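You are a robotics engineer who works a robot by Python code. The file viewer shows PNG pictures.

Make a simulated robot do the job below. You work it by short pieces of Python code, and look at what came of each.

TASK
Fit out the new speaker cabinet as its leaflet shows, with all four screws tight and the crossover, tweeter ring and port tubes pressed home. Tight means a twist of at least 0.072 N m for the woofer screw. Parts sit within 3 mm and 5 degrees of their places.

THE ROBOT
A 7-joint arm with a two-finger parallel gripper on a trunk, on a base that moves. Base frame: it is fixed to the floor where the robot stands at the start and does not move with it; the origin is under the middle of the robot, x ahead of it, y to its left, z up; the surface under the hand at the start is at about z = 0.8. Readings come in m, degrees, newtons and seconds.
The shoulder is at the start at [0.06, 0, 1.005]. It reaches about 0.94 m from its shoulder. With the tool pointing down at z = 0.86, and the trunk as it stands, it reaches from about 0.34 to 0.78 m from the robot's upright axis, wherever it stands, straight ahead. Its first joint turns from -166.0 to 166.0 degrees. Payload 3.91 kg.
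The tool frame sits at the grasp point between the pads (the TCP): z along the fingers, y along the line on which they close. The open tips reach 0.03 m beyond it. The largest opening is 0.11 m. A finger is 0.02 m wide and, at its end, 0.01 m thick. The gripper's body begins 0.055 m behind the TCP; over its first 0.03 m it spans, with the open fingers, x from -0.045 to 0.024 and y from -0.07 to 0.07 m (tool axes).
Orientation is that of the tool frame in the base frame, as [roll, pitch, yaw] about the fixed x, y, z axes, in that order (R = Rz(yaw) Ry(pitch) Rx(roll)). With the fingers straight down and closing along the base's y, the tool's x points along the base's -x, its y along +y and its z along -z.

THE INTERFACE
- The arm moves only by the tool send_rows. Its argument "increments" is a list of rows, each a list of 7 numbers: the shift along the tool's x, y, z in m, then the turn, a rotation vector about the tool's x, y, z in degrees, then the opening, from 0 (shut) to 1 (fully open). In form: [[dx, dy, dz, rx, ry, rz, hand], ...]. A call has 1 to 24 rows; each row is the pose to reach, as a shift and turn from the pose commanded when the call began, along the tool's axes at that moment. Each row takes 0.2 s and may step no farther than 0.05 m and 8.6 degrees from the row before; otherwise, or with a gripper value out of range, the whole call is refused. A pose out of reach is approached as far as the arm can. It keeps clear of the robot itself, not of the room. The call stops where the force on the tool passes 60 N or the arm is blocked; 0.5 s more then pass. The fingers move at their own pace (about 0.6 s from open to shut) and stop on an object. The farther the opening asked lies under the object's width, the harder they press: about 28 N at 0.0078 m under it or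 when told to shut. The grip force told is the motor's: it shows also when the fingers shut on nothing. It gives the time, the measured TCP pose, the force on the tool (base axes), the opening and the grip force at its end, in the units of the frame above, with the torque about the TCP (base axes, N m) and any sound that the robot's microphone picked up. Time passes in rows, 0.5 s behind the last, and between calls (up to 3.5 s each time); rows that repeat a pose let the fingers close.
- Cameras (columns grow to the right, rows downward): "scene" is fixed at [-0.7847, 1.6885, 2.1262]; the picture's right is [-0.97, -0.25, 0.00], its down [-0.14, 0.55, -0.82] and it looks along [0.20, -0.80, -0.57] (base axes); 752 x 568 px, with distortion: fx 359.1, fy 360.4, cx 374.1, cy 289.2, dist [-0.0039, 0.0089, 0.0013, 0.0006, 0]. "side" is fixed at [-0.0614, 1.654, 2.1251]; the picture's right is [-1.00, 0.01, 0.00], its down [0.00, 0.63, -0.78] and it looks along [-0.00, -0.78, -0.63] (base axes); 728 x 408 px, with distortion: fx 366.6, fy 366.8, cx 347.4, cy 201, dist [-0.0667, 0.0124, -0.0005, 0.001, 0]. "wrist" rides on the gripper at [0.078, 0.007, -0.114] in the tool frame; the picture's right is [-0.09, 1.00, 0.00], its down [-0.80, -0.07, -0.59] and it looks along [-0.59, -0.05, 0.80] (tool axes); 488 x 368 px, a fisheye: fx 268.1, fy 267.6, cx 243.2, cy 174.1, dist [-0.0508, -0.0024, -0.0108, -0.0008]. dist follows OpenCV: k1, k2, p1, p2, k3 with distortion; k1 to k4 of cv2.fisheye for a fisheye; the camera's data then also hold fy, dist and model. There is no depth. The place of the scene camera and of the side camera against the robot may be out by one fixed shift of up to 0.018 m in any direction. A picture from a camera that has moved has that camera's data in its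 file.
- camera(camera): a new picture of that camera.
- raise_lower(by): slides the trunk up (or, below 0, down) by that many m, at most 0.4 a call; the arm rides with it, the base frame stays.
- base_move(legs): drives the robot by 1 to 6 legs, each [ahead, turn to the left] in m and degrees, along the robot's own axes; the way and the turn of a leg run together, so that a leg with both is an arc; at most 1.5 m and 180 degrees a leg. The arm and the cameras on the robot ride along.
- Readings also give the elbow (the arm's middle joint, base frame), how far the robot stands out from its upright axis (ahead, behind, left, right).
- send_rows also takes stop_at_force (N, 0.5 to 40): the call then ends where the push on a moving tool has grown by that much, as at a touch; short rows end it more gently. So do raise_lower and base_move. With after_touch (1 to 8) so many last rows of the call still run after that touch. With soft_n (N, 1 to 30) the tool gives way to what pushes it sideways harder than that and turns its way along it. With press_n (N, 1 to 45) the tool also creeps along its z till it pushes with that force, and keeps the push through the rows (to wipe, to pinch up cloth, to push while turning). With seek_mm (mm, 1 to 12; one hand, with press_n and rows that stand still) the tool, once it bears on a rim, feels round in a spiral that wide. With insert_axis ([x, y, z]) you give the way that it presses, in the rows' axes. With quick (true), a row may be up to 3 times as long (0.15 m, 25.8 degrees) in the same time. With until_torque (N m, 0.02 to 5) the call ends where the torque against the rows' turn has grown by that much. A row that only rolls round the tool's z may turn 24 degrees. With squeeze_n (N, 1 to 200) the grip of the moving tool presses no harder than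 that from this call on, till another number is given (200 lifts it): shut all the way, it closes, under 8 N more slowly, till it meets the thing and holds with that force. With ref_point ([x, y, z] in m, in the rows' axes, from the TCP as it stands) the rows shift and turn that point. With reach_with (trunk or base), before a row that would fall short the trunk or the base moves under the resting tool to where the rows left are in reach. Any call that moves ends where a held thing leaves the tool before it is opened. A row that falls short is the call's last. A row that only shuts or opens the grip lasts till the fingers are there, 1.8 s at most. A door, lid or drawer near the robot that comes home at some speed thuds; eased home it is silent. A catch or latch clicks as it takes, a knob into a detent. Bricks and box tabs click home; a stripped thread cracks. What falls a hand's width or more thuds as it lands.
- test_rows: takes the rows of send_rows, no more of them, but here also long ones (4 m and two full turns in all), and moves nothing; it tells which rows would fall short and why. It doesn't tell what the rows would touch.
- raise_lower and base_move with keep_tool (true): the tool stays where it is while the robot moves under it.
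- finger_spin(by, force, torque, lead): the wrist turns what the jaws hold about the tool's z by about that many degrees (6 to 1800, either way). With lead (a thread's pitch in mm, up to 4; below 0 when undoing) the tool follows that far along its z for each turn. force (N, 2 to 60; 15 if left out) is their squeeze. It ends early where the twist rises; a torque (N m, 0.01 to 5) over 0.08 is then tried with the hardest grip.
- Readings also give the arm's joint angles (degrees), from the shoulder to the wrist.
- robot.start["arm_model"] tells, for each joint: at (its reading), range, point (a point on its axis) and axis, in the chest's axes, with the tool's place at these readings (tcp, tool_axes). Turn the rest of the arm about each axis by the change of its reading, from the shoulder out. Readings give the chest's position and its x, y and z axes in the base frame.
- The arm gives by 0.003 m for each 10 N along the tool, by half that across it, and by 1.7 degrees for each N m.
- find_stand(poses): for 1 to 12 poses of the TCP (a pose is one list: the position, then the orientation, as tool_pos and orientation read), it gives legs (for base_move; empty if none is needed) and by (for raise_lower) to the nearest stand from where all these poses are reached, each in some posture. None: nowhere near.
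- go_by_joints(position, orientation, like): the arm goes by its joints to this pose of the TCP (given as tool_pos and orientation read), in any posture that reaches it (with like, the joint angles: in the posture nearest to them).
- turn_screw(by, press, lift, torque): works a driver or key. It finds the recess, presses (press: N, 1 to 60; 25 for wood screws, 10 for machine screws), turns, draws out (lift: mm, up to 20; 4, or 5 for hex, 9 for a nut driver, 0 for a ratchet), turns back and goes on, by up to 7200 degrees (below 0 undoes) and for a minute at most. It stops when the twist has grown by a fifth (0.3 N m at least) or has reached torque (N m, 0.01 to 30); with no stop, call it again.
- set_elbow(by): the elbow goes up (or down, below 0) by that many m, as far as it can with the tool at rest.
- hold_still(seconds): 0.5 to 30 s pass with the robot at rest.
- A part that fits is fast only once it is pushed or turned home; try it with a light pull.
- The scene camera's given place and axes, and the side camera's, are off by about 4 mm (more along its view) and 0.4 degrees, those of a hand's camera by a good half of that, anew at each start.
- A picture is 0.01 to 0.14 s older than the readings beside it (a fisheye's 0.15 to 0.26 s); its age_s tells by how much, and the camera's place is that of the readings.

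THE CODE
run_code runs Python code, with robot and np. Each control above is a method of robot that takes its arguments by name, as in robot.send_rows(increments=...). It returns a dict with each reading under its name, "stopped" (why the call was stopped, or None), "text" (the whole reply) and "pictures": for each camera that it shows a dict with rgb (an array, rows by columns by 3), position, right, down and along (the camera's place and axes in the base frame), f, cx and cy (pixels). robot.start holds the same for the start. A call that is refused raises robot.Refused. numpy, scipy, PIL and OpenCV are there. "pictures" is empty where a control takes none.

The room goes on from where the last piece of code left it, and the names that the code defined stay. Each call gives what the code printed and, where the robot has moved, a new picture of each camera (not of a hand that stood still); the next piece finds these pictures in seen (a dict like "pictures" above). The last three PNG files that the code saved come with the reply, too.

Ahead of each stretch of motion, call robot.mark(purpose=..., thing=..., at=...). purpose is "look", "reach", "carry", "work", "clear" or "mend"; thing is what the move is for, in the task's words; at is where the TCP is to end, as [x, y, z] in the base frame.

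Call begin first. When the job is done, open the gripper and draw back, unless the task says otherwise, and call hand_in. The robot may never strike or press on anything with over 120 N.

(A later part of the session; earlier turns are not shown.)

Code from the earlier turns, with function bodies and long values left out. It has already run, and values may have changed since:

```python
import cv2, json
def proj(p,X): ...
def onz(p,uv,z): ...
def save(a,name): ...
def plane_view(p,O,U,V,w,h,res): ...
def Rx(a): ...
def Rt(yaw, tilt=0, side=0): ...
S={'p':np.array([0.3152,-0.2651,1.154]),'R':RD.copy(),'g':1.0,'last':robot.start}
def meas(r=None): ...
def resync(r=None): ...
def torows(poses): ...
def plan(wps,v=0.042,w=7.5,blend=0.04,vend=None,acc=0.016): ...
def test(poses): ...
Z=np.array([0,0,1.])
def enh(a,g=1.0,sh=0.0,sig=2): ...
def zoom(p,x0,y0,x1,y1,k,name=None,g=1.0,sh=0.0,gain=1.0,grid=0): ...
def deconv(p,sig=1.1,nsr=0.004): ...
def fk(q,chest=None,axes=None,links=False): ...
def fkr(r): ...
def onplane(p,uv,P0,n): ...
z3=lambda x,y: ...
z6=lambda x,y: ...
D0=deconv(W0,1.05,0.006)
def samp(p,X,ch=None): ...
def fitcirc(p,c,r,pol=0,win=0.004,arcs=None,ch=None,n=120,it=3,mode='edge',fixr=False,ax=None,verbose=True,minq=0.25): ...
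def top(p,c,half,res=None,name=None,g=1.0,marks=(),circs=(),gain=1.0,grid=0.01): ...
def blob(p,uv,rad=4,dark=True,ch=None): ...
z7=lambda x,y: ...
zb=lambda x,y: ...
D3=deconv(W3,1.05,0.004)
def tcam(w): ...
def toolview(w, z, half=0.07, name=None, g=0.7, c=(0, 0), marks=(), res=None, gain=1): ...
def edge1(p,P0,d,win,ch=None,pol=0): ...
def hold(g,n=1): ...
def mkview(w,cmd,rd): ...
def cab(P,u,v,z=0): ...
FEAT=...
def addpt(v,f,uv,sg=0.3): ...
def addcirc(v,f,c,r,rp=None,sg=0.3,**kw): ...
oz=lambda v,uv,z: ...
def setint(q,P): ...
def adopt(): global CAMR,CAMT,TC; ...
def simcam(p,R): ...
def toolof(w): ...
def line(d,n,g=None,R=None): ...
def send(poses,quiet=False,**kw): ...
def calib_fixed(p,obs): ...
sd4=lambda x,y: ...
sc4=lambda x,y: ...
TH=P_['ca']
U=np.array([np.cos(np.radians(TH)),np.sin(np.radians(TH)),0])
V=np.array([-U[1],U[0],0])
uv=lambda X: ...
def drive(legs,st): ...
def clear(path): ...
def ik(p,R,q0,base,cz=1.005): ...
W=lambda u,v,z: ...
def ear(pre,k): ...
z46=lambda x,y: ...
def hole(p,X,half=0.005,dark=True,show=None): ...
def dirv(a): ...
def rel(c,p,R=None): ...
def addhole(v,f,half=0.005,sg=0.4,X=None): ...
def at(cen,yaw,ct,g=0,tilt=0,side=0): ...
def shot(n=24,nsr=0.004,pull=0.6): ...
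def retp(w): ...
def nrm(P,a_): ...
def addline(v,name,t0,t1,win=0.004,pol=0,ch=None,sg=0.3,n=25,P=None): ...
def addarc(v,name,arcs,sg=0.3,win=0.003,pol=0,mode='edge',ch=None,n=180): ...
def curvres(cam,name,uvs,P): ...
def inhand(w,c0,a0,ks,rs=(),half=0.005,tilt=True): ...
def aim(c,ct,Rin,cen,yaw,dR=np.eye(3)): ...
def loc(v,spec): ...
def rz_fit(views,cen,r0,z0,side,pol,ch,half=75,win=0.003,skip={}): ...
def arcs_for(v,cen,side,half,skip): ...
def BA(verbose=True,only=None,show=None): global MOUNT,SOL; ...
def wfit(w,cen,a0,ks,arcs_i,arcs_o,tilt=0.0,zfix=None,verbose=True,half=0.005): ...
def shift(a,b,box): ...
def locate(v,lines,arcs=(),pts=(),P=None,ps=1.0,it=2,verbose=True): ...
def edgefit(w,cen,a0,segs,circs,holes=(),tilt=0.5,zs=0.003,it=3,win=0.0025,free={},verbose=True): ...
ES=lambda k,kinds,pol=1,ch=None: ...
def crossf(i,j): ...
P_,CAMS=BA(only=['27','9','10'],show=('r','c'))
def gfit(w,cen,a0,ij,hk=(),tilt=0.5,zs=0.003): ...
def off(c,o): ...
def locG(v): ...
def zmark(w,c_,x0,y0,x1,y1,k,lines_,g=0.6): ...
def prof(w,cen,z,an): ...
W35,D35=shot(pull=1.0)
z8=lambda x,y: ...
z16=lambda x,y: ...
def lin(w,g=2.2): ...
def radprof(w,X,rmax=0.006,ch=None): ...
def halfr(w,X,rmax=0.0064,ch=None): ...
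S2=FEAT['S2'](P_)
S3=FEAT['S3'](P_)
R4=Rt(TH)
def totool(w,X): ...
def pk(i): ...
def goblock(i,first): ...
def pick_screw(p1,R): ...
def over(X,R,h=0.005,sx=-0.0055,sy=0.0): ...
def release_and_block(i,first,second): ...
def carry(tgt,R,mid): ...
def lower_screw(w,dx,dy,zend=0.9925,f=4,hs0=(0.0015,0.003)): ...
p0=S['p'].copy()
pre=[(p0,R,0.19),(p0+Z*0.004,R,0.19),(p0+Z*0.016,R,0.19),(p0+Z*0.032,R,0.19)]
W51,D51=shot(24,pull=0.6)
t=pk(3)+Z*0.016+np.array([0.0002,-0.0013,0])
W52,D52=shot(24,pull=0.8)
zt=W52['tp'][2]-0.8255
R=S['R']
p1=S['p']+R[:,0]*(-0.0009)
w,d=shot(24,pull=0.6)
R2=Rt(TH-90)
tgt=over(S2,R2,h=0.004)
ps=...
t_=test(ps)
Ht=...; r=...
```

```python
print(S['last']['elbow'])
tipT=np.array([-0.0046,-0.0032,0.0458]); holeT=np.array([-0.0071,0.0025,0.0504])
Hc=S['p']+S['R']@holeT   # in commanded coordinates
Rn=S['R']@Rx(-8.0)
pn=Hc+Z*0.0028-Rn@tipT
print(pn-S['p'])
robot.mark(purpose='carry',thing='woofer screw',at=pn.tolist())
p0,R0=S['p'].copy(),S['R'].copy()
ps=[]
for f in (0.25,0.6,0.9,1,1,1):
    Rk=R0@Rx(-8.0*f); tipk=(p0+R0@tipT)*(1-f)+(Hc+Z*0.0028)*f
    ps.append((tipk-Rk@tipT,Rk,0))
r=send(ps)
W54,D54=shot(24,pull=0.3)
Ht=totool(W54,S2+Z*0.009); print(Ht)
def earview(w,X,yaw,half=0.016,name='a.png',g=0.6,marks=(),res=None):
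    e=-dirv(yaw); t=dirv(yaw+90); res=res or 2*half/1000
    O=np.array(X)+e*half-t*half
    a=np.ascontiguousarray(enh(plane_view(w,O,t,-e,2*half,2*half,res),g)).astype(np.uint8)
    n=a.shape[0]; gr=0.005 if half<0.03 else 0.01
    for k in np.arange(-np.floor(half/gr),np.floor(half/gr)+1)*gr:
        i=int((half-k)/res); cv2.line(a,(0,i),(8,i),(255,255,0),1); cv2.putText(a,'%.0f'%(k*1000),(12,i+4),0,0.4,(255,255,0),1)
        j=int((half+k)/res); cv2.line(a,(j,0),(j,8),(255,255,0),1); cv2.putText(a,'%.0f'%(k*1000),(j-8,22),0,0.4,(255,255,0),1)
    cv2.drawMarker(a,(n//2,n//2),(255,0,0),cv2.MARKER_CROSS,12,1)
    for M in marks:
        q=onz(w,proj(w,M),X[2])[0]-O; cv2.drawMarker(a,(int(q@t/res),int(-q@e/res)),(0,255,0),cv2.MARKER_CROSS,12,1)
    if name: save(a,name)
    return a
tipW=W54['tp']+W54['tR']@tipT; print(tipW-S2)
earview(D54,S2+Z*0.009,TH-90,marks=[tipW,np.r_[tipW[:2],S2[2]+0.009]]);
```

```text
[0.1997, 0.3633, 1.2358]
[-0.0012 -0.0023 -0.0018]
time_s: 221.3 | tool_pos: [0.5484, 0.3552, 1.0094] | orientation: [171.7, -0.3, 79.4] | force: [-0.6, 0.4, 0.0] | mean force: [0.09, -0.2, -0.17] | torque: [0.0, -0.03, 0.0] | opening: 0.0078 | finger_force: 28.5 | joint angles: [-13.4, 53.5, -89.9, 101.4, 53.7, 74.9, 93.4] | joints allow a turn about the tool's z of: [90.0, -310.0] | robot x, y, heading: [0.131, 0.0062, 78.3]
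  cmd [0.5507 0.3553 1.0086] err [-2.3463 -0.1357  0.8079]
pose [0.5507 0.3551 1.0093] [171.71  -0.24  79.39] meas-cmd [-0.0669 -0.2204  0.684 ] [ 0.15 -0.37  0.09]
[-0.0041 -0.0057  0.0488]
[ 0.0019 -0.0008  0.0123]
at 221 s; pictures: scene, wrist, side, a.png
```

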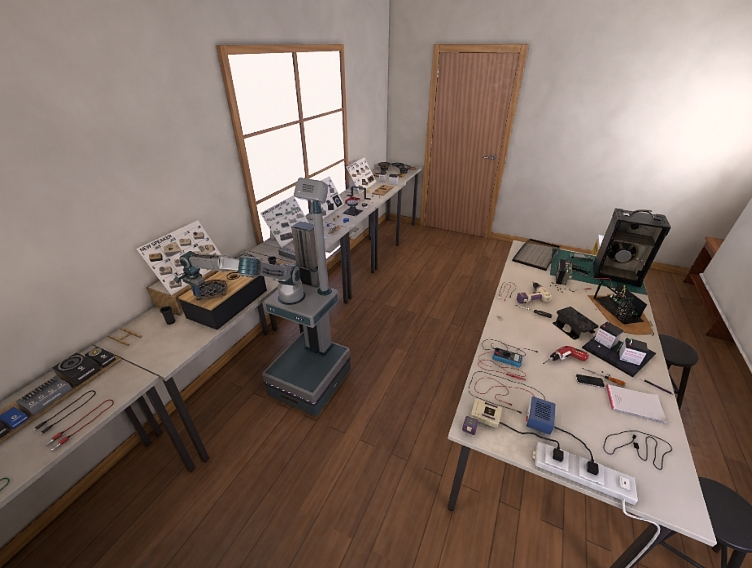

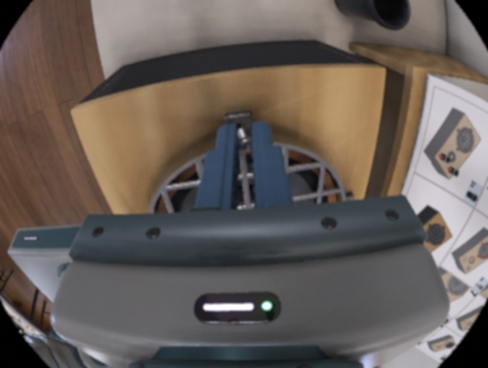

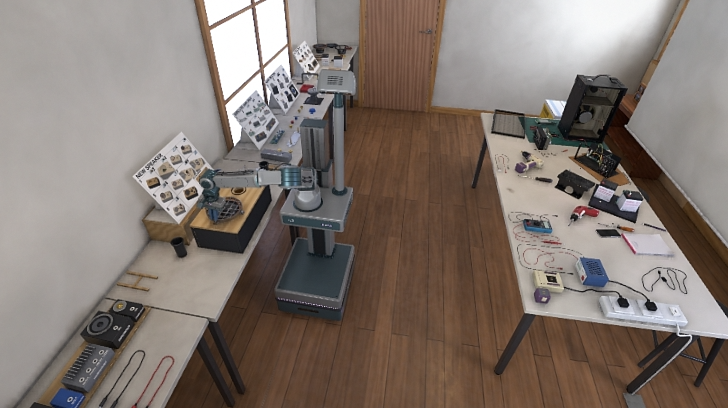

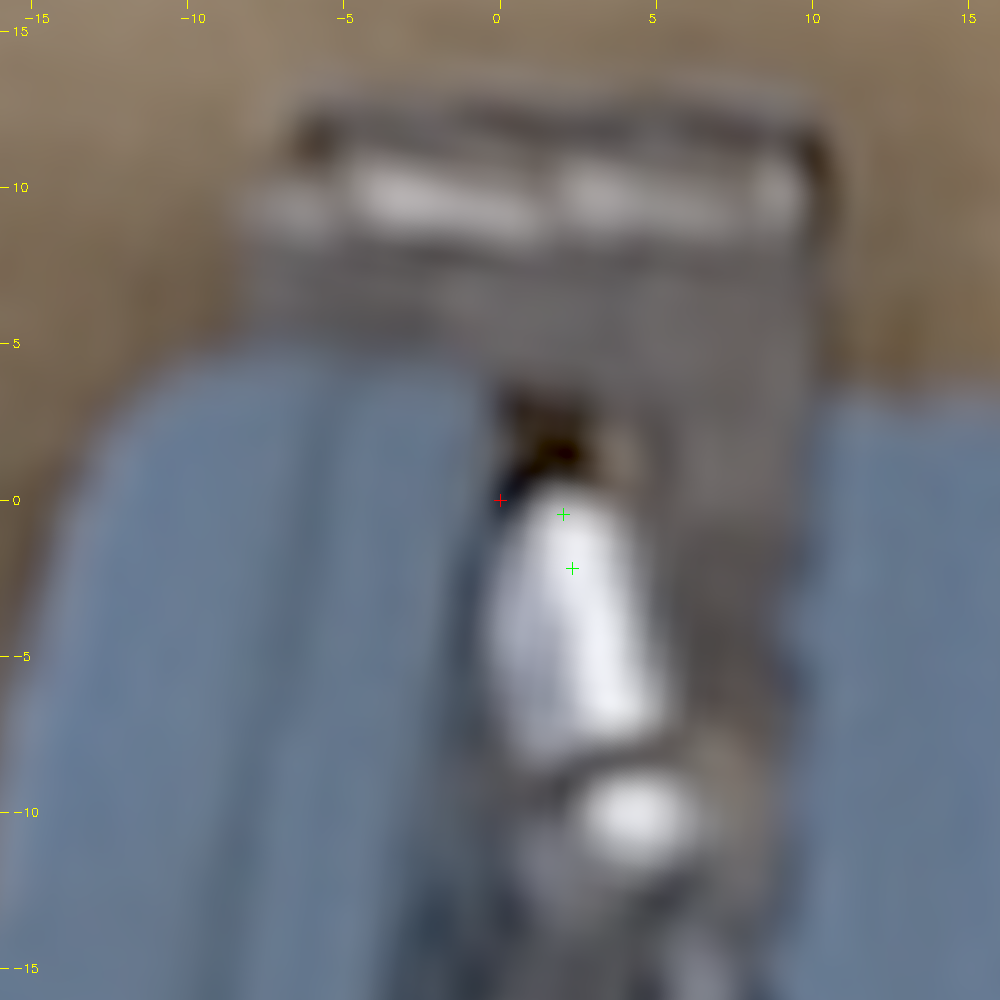

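```python
R=S['R']; p1=S['p']+V*0.0005-U*0.0005
dz=W54['tp'][2]-0.9915
hs=[0.001,0.002]+list(np.arange(0.0032,dz+0.0012,0.0012))
ps=[(p1-Z*h,R,0) for h in hs]
robot.mark(purpose='carry',thing='woofer screw',at=ps[-1][0].tolist())
r=send(ps,stop_at_force=4)
W55,D55=shot(24)
tipW=W55['tp']+W55['tR']@tipT; print(tipW-S2)
earview(D55,S2+Z*0.009,TH-90);
```

```text
time_s: 223.7 | tool_pos: [0.5483, 0.3554, 1.0013] | orientation: [171.7, -0.3, 79.4] | force: [0.9, 0.5, 0.7] | torque: [-0.01, 0.01, 0.02] | opening: 0.0078 | finger_force: 28.1 | joint angles: [-13.4, 53.8, -89.2, 102.0, 54.2, 74.1, 93.3] | joints allow a turn about the tool's z of: [90.0, -310.0] | robot x, y, heading: [0.131, 0.0062, 78.3] | stopped in row 9: the force on the tool changed by as much as was asked; the commanded pose now lies on the row's line, as far along as the tool got
  cmd [0.5503 0.3559 1.0013] err [-2.028  -0.4539  0.    ]
pose [0.5505 0.3551 1.0011] [171.73  -0.19  79.36] meas-cmd [ 0.2136 -0.7812 -0.2096] [ 0.08 -0.28  0.05]
[ 0.0017 -0.0009  0.0041]
at 224 s; pictures: scene, wrist, side, a.png
```

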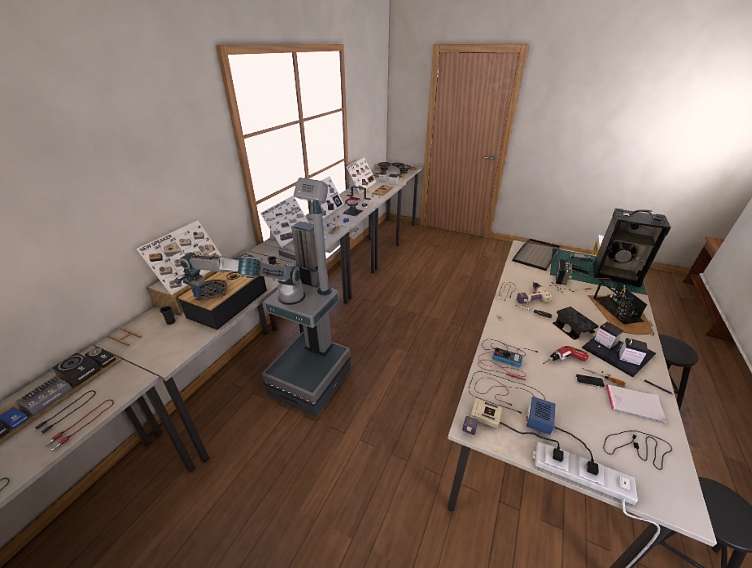

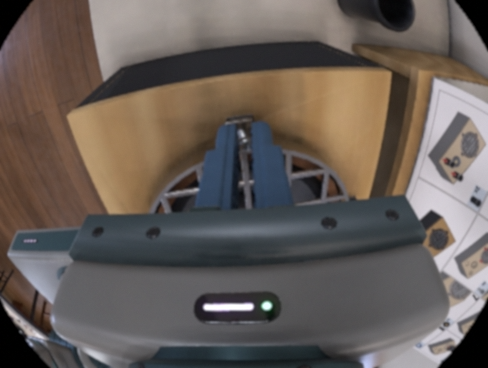

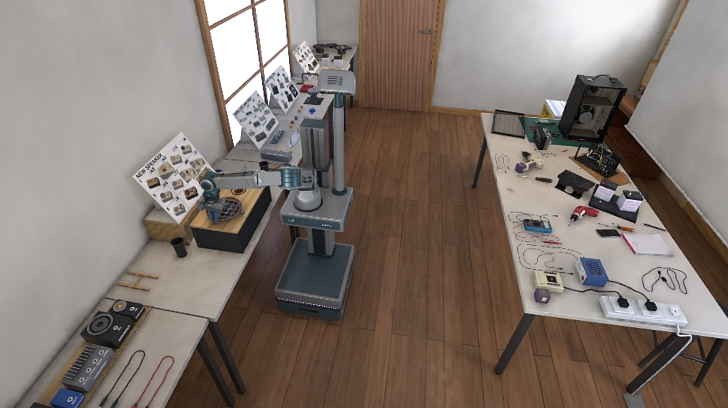

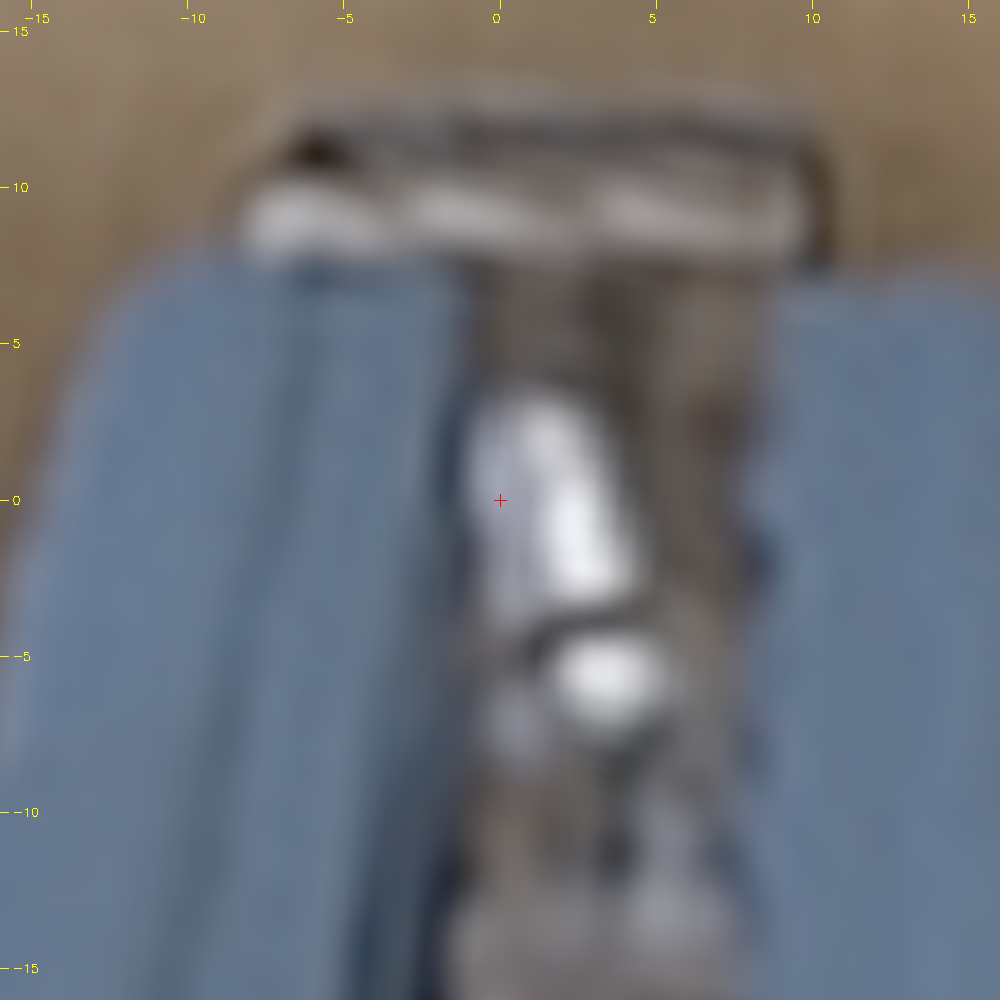

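```python
R=S['R']; p1=S['p']+U*0.0011-V*0.0004
hs=[-0.0002,0.0003]+list(np.arange(0.0012,0.0105,0.001))
ps=[(p1-Z*h,R,0) for h in hs]
r=send(ps,stop_at_force=5)
W56,D56=shot(24)
tipW=W56['tp']+W56['tR']@tipT; print(tipW-S2)
earview(D56,S2+Z*0.009,TH-90);
```

```text
time_s: 226.4 | tool_pos: [0.5503, 0.3552, 0.9958] | orientation: [171.7, -0.3, 79.4] | force: [1.1, 0.0, 1.2] | torque: [0.02, 0.02, -0.01] | opening: 0.0078 | finger_force: 28.2 | joint angles: [-13.1, 54.0, -88.6, 102.3, 54.5, 73.4, 93.1] | joints allow a turn about the tool's z of: [90.0, -310.0] | robot x, y, heading: [0.131, 0.0062, 78.3] | stopped in row 11: the force on the tool changed by as much as was asked; the commanded pose now lies on the row's line, as far along as the tool got
  cmd [0.5515 0.3548 0.9958] err [-1.1625  0.4126  0.    ]
pose [0.5513 0.3554 0.9956] [171.76  -0.23  79.41] meas-cmd [-0.2088  0.6124 -0.1614] [ 0.1  -0.18  0.08]
[ 0.0024 -0.0006 -0.0013]
at 226 s; pictures: scene, wrist, side, a.png
```

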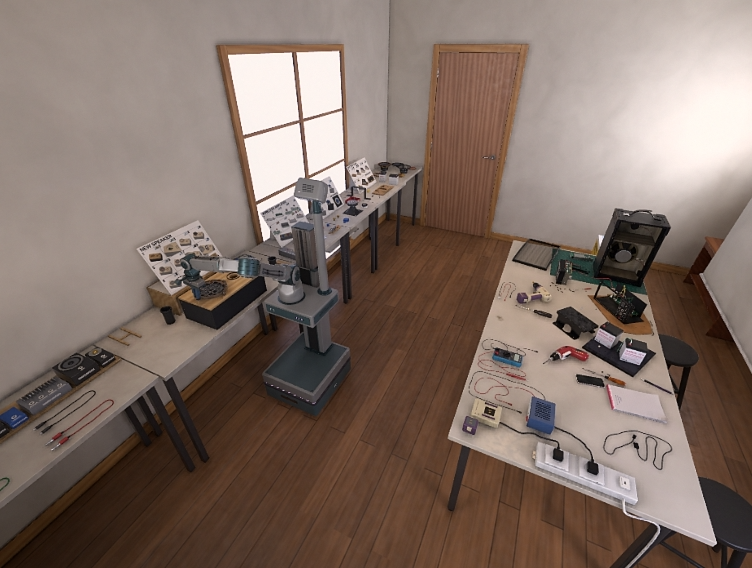

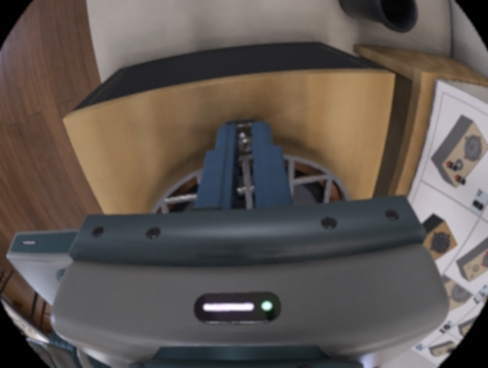

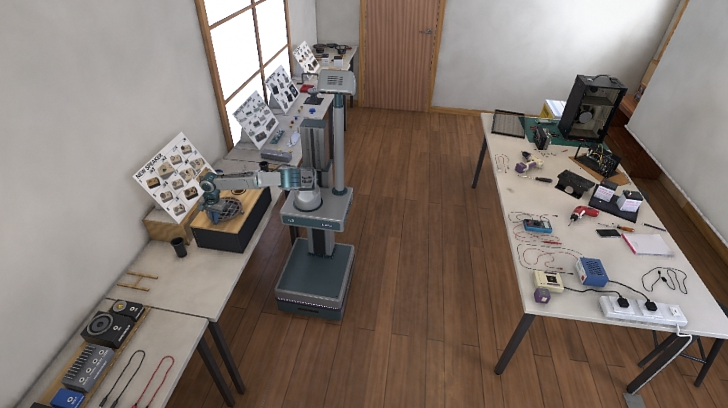

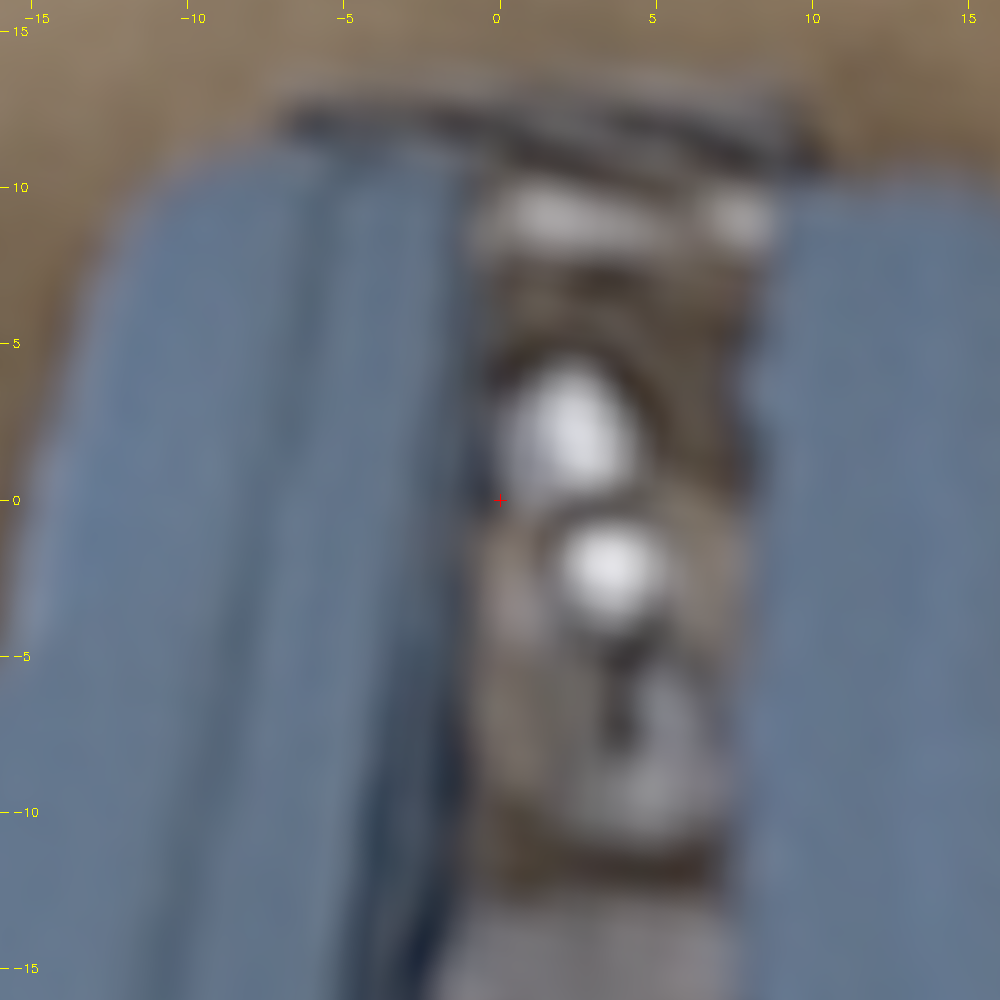

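```python
R=S['R']; p0=S['p'].copy()
robot.mark(purpose='work',thing='woofer screw',at=(p0-U*0.0015-Z*0.002).tolist())
ax=(R.T@-Z).round(4).tolist()
ps=[(p0-U*0.0015*f,R,0) for f in (0,0,0.2,0.4,0.6,0.8,1,1,1,1)]
r=send(ps,press_n=4,insert_axis=ax)
print(r['text'])
W57,D57=shot(24,pull=0)
tipW=W57['tp']+W57['tR']@tipT; print(tipW-S2)
earview(D57,S2+Z*0.009,TH-90);
```

```text
time_s: 228.6 | tool_pos: [0.5484, 0.3548, 0.9942] | orientation: [171.7, -0.3, 79.4] | force: [1.0, 0.7, 3.4] | mean force: [0.36, 0.99, 1.51] | torque: [-0.02, 0.03, 0.01] | opening: 0.0078 | finger_force: 28.6 | joint angles: [-13.4, 54.0, -88.5, 102.7, 54.6, 73.2, 93.0] | joints allow a turn about the tool's z of: [90.0, -310.0] | robot x, y, heading: [0.1311, 0.0062, 78.3]
  cmd [0.5499 0.3554 0.9932] err [-1.4634 -0.6341  1.0198]
time_s: 228.6
tool_pos: [0.5484, 0.3548, 0.9942]
orientation: [171.7, -0.3, 79.4]
force: [1.0, 0.7, 3.4]
mean force: [0.36, 0.99, 1.51]
torque: [-0.02, 0.03, 0.01]
opening: 0.0078
finger_force: 28.6
joint angles: [-13.4, 54.0, -88.5, 102.7, 54.6, 73.2, 93.0]
elbow: [0.1697, 0.3735, 1.2291]
joints allow a turn about the tool's z of: [90.0, -310.0]
trunk travel left (down, up): [-0.451, 0.159]
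robot x, y, heading: [0.1311, 0.0062, 78.3]
stands out: [0.526, 0.256, 0.258, 0.389]
chest position: [0.1293, 0.0071, 1.0062]
chest axes: [[0.1993, 0.9799, 0.0], [-0.9799, 0.1993, -0.0001], [-0.0001, 0.0, 1.0]]
pose [0.5499 0.3556 0.9943] [171.79  -0.3   79.38] meas-cmd [0.0275 0.1337 1.0986] [ 0.15 -0.11  0.03]
[ 0.0011 -0.0003 -0.0027]
at 229 s; pictures: scene, wrist, side, a.png
```

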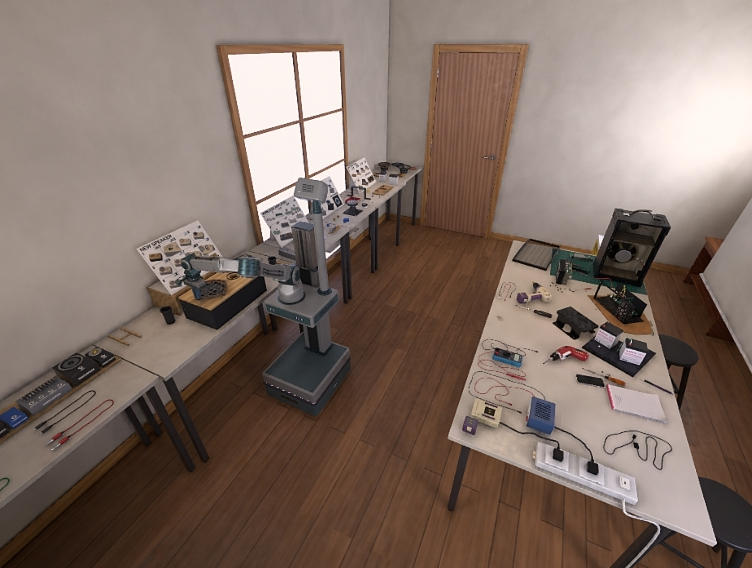

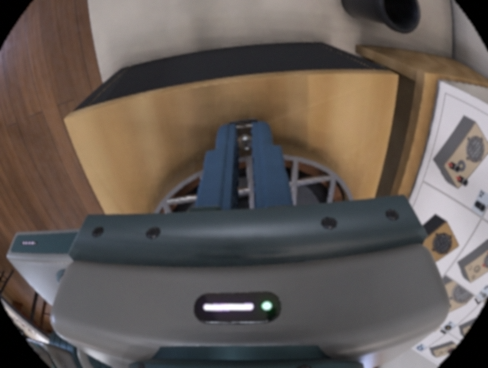

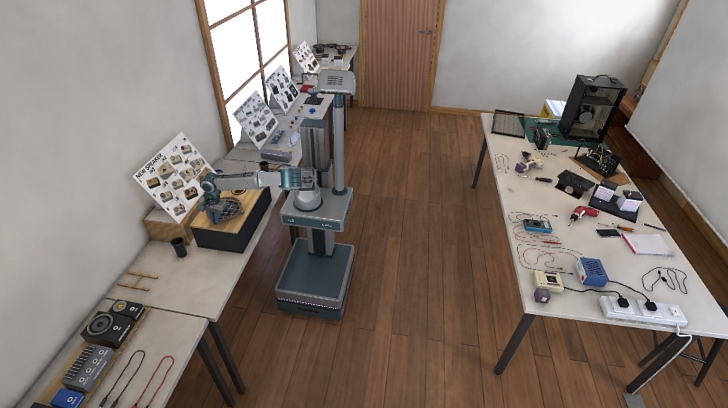

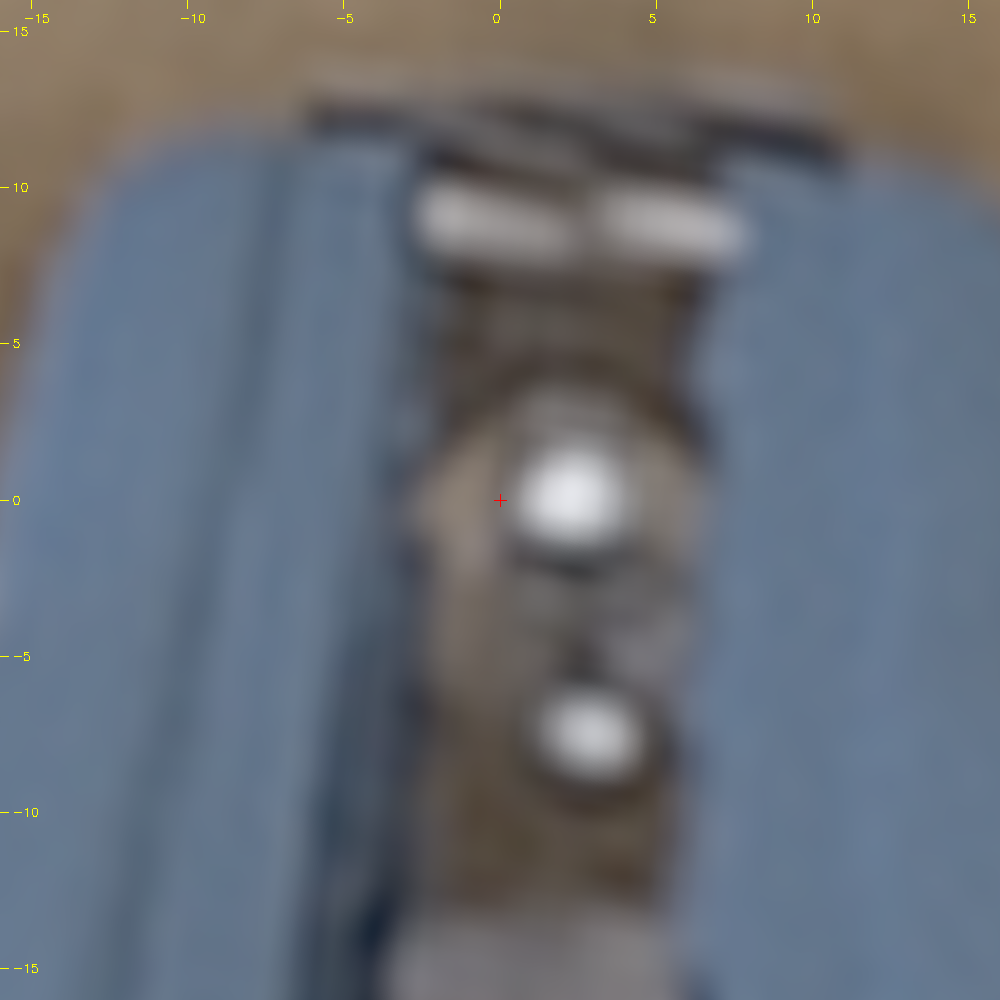

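```python
S['p']=W57['tp'].copy()-Z*0.0005
p0=S['p'].copy(); R=S['R']
robot.mark(purpose='clear',thing='woofer screw',at=(p0+Z*0.035).tolist())
pre=[(p0+Z*0.0005,R,0.19),(p0+Z*0.005,R,0.19),(p0+Z*0.018,R@Rx(3),0.19),(p0+Z*0.033,R@Rx(8),0.19)]
r=send(pre)
w,d=shot(24,pull=0.6); Ht=totool(w,S2+Z*0.009)
toolview(d,Ht[2]-0.011,0.02,'a.png',c=(-0.005,0),g=0.6,marks=[Ht,Ht-[0,0,0.011]],res=0.00007)
top(D51,(0.586,-0.235,0.817),0.075,name='b.png',g=0.6,grid=0.01)
PB=FEAT['PB'](P_); PF=FEAT['PF'](P_); TW=FEAT['TW'](P_); print(PB,PF,TW)
base=S['last']['robot x, y, heading']
Rp=Rt(89.1,-20); print(Rp)
q=np.array([70,40,-30,90,20,60,-140.])
print('pick',ik(np.array([0.586,-0.185,0.836]),Rp,q,base))
for psi in (0,15,30,45,60,80):
    Rs_=Rt(TH+90-psi,70)
    print(psi,ik(PB+Z*0.04-Rs_[:,2]*0.02,Rs_,q,base),ik(PB+Z*0.21-Rs_[:,2]*0.02,Rs_,q,base),ik(PB+Z*0.04,Rt(TH+90-psi),q,base))
print(Rs_)
```

```text
time_s: 230.2 | tool_pos: [0.5487, 0.3555, 1.0258] | orientation: [179.9, 0.0, 79.4] | force: [-0.3, -0.5, 0.3] | torque: [0.05, 0.0, 0.0] | opening: 0.0207 | finger_force: 0.0 | joint angles: [-8.1, 50.8, -86.5, 95.3, 51.0, 83.9, 95.3] | joints allow a turn about the tool's z of: [90.0, -300.0] | robot x, y, heading: [0.131, 0.0062, 78.3]
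  cmd [0.5499 0.3556 1.0268] err [-1.1909 -0.0677 -0.9787]
pose [0.55   0.3561 1.0258] [179.91   0.03  79.36] meas-cmd [ 0.1507  0.5391 -0.9436] [-0.16  0.07  0.01]
[0.5568 0.0078 0.9512] [0.4199 0.0339 0.9512] [0.5015 0.0898 0.9528]
[[-0.0148 -0.9999 -0.0054]
 [-0.9396  0.0157 -0.342 ]
 [ 0.342   0.     -0.9397]]
pick (array([ 96.,  35.,  -5., 110., -31.,  31., -85.]), 0.0)
0 (array([ 112.,   28.,   -2.,  114.,   59.,   89., -146.]), 0.0) (array([ 112.,   14.,   -2.,  103.,   61.,  101., -125.]), 0.0) (array([ 84.,  11.,  -2., 114.,   1.,  54., -88.]), 0.0)
15 (array([ 114.,   23.,   -2.,  124.,   70.,   80., -147.]), 0.0) (array([ 114.,    7.,   -2.,  113.,   67.,   90., -122.]), 0.0) (array([ 84.,  11.,  -2., 114.,   1.,  54., -73.]), 0.0)
30 (array([ 114.,   17.,   -2.,  134.,   82.,   72., -150.]), 0.0) (array([ 114.,   -1.,   -3.,  122.,   74.,   78., -119.]), 0.0) (array([ 84.,  11.,  -3., 114.,   1.,  54., -58.]), 0.0)
45 (array([ 112.,   12.,   -3.,  143.,   99.,   64., -154.]), 0.0) (array([ 111.,   -9.,   -3.,  130.,   81.,   63., -116.]), 0.0) (array([ 84.,  11.,  -3., 114.,   1.,  54., -43.]), 0.0)
60 (array([ 124.,    8.,   15.,  147.,  116.,   54., -156.]), 20.8) (array([ 105.,  -17.,   -3.,  137.,   90.,   45., -113.]), 0.0) (array([ 84.,  11.,  -3., 114.,   1.,  54., -28.]), 0.0)
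80 (array([ 129.,    3.,   34.,  147.,  154.,   36., -167.]), 56.1) (array([  94.,  -24.,    1.,  142.,  117.,   16., -123.]), 0.0) (array([ 84.,  11.,  -3., 114.,   1.,  54.,  -8.]), 0.0)
[[-0.342   0.0128  0.9396]
 [ 0.0044  0.9999 -0.012 ]
 [-0.9397  0.     -0.342 ]]
at 230 s; pictures: scene, wrist, side, a.png, b.png
```

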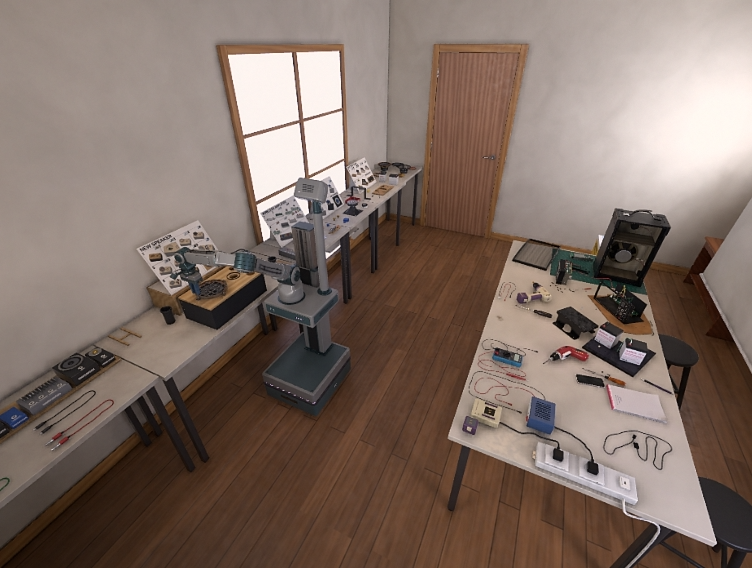

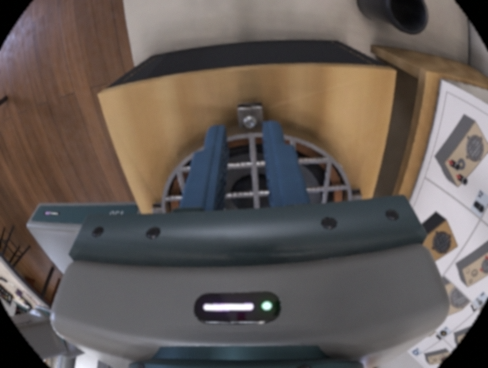

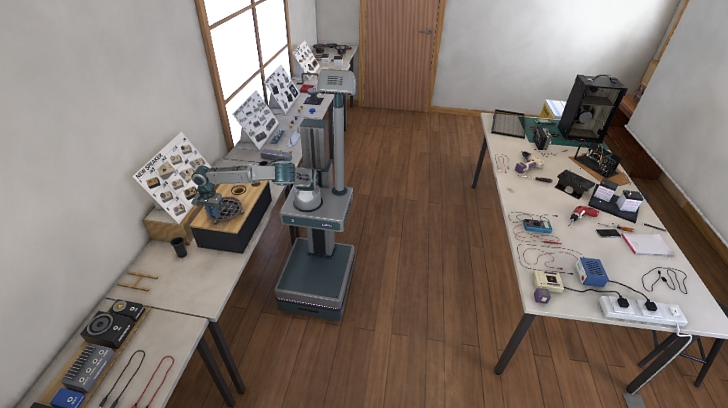

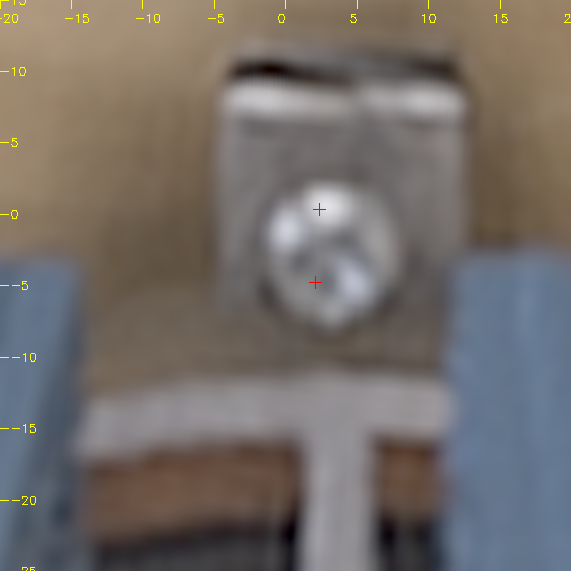

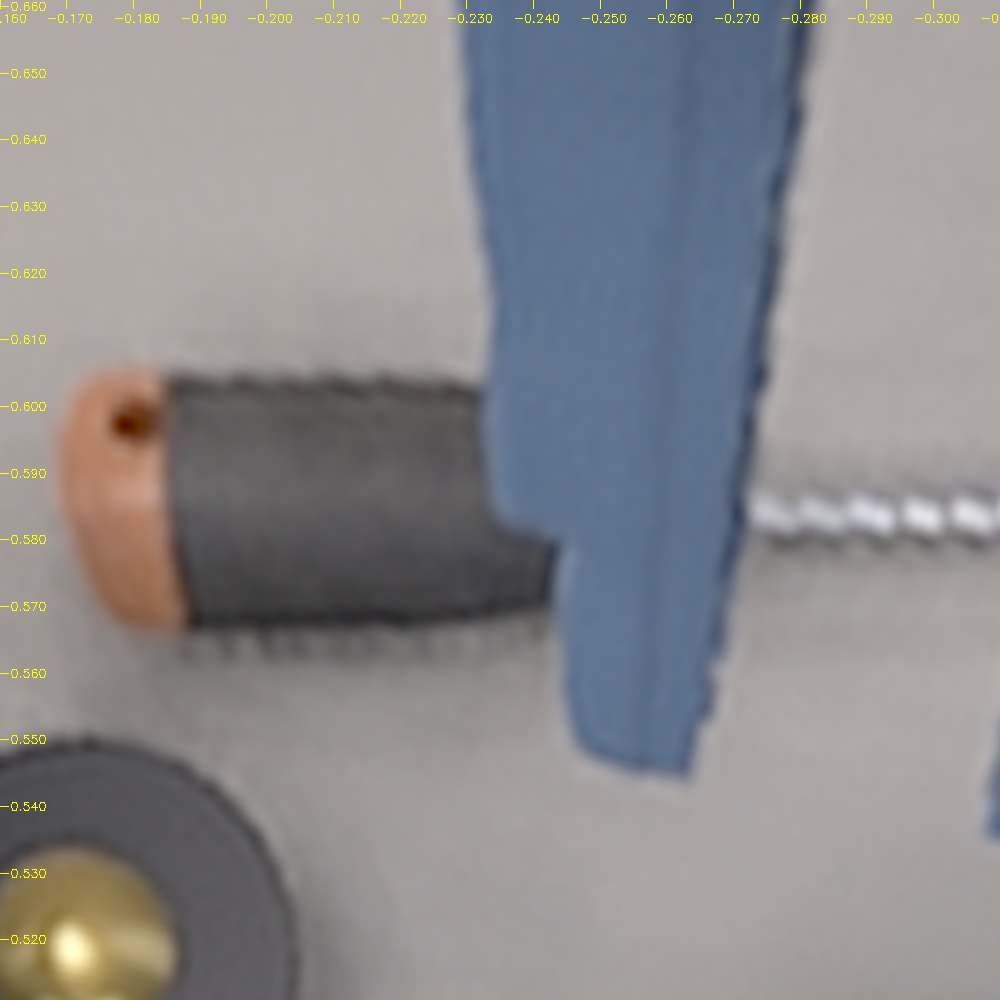

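```python
def testlong(ps):
    idx=np.unique(np.linspace(0,len(ps)-1,min(24,len(ps))).round().astype(int))
    rows=np.array(torows([ps[i] for i in idx])); prev=np.zeros(3)
    for r_ in rows:
        v=r_[3:6]; n=np.linalg.norm(v)
        if n>90:
            alt=v*(1-360/n)
            if np.linalg.norm(alt-prev)<np.linalg.norm(v-prev): r_[3:6]=alt
        prev=r_[3:6].copy()
    t=robot.test_rows(increments=rows.tolist()); print(len(ps),'rows',t['text']); return 'every row' in t['text']
G1=np.array([0.586,-0.192,0.8165])
Rp=Rt(89.1,-20)
pg=G1-Rp[:,2]*0.020
ph=pg-Rp[:,2]*0.05
print(pg,ph)
ps=plan([((0.55,0.31,1.065),Rt(TH-78),0.22),((0.54,0.05,1.075),Rt(-5),0.35),((0.57,-0.13,1.03),Rt(70,-8),0.5),(ph+np.array([0,0.008,0.06]),Rt(89.1,-17),0.5),(ph,Rp,0.5)])
ps+=[ps[-1]]
ok=testlong(ps)
if ok:
    robot.mark(purpose='reach',thing='screwdriver',at=pg.tolist())
    r=send(ps); print(r['elbow'])
    W58,D58=shot(24,pull=0.7)
    save(D58['rgb'],'a.png')
    top(D58,(0.586,-0.255,0.8165),0.11,name='b.png',g=0.7,grid=0.01);
```

```text
[ 0.5861 -0.1852  0.8353] [ 0.5864 -0.1681  0.8823]
30 rows every row is in reach
time_s: 237.4 | tool_pos: [0.5847, -0.168, 0.8807] | orientation: [-179.9, -20.2, -90.8] | force: [-1.0, 0.1, -0.5] | torque: [0.0, 0.01, 0.01] | opening: 0.0546 | finger_force: 0.0 | joint angles: [64.8, 37.3, -44.5, 110.6, 11.8, 33.4, -121.1] | joints allow a turn about the tool's z of: [340.0, -100.0] | robot x, y, heading: [0.131, 0.0062, 78.3]
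  cmd [ 0.5864 -0.1681  0.8823] err [-1.6761  0.0615 -1.5785]
[0.3911, 0.0995, 1.2928]
pose [ 0.5852 -0.1702  0.8816] [-179.87  -20.18  -90.87] meas-cmd [-1.195  -2.0913 -0.6529] [-0.18 -0.12  0.08]
at 237 s; pictures: scene, wrist, side, a.png, b.png
```

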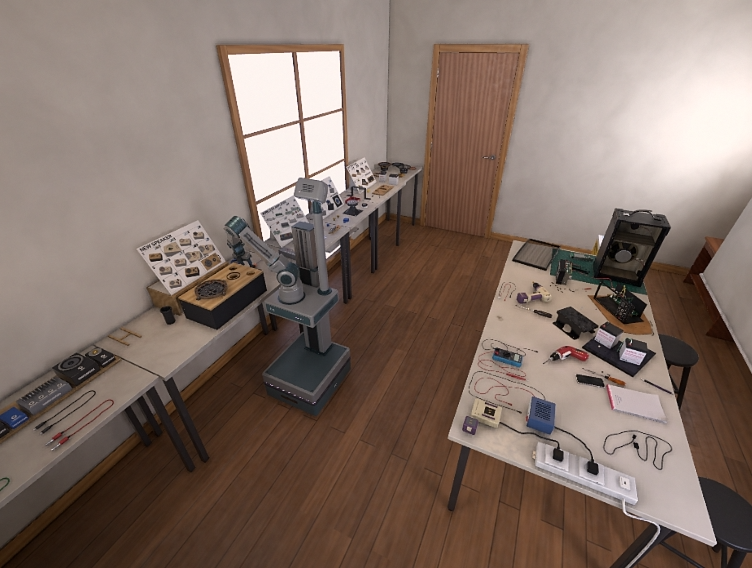

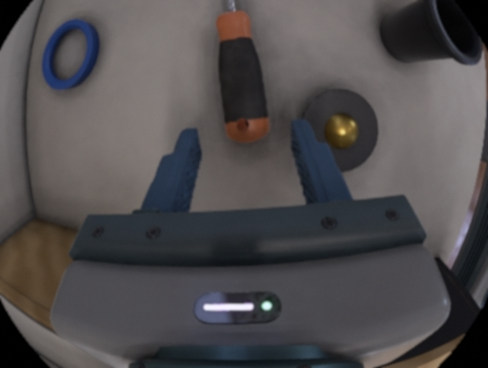

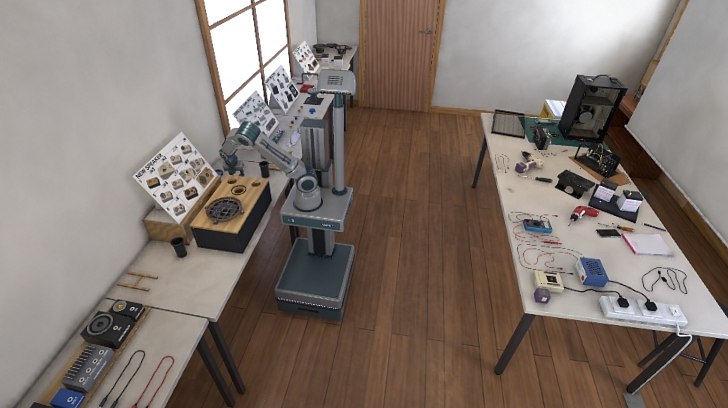

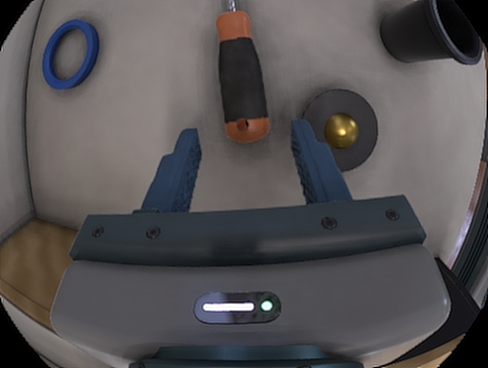

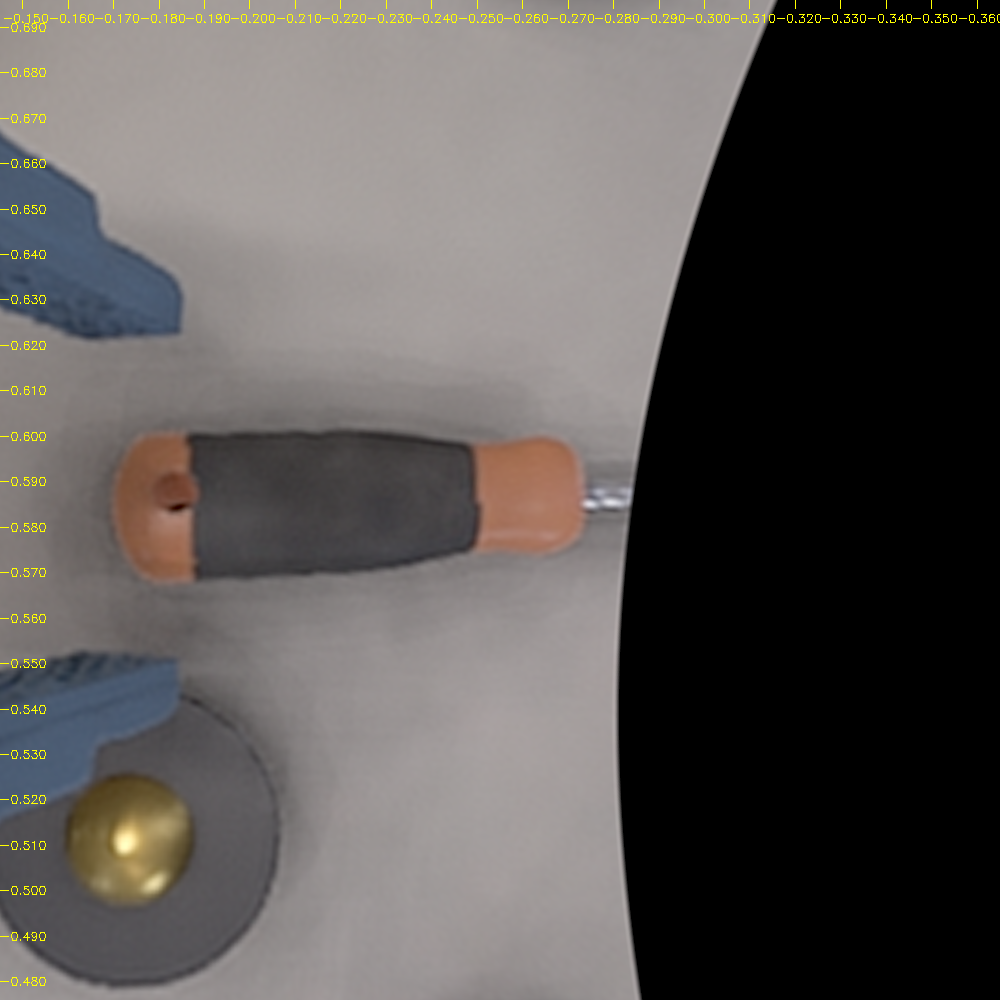

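```python
import re
cands=[]
for k,v in list(globals().items()):
    if re.fullmatch(r'[WD]\d+',k) and isinstance(v,dict) and 'rgb' in v and 'position' in v:
        u=proj(v,np.array([[0.59,-0.37,0.803],[0.585,-0.18,0.817]]))
        dep=(np.array([0.59,-0.37,0.803])-v['position'])@v['along']
        if dep>0 and 5<u[0,0]<483 and 5<u[0,1]<215: cands.append(k); print(k,u.round(0).tolist(),v['position'])
```

```text
W0 [[207.0, 180.0], [294.0, 175.0]] [ 0.2388 -0.2595  1.2691]
D0 [[207.0, 180.0], [294.0, 175.0]] [ 0.2388 -0.2595  1.2691]
W3 [[7.0, 84.0], [92.0, 177.0]] [ 0.3392 -0.1898  1.0389]
D3 [[7.0, 84.0], [92.0, 177.0]] [ 0.3392 -0.1898  1.0389]
W29 [[10.0, 199.0], [39.0, 187.0]] [0.4428 0.2816 1.1202]
D29 [[10.0, 199.0], [39.0, 187.0]] [0.4428 0.2816 1.1202]
W30 [[7.0, 202.0], [35.0, 191.0]] [0.4425 0.2856 1.1099]
D30 [[7.0, 202.0], [35.0, 191.0]] [0.4425 0.2856 1.1099]
W31 [[9.0, 203.0], [37.0, 192.0]] [0.4434 0.2837 1.11  ]
D31 [[9.0, 203.0], [37.0, 192.0]] [0.4434 0.2837 1.11  ]
W32 [[8.0, 205.0], [36.0, 194.0]] [0.4444 0.2835 1.1072]
D32 [[8.0, 205.0], [36.0, 194.0]] [0.4444 0.2835 1.1072]
W33 [[7.0, 204.0], [35.0, 193.0]] [0.4425 0.2831 1.1072]
D33 [[7.0, 204.0], [35.0, 193.0]] [0.4425 0.2831 1.1072]
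W34 [[20.0, 188.0], [52.0, 173.0]] [0.4386 0.2752 1.1727]
D34 [[20.0, 188.0], [52.0, 173.0]] [0.4386 0.2752 1.1727]
W35 [[98.0, 183.0], [177.0, 163.0]] [ 0.3806 -0.0097  1.1728]
D35 [[98.0, 183.0], [177.0, 163.0]] [ 0.3806 -0.0097  1.1728]
W51 [[194.0, 167.0], [336.0, 136.0]] [ 0.4095 -0.2484  1.0975]
D51 [[194.0, 167.0], [336.0, 136.0]] [ 0.4095 -0.2484  1.0975]
at 237 s; pictures: none, as the robot has not moved
```

```python
def sc_(w): 
    return simcam(w['tp'],w['tR'])|{'rgb':w['rgb']} if 'tp' in w else w
ims=[]
for v in (D0,D3,D35,D51):
    ims.append(np.ascontiguousarray(enh(plane_view(sc_(v),np.array([0.62,-0.155,0.805]),[0,-1,0],[-1,0,0],0.25,0.065,0.0002),0.7)).astype(np.uint8))
for a in ims:
    for y in np.arange(-0.16,-0.40,-0.02): 
        j=int((-0.155-y)/0.0002); cv2.line(a,(j,0),(j,10),(255,255,0),1); cv2.putText(a,'%.2f'%y,(j-20,24),0,0.4,(255,255,0),1)
    for x in (0.57,0.58,0.59,0.6,0.61):
        i=int((0.62-x)/0.0002); cv2.line(a,(1240,i),(1250,i),(255,255,0),1); cv2.putText(a,'%.2f'%x,(1200,i+4),0,0.4,(255,255,0),1)
save(np.vstack(ims),'a.png')
```

```text
at 237 s; pictures: a.png
```

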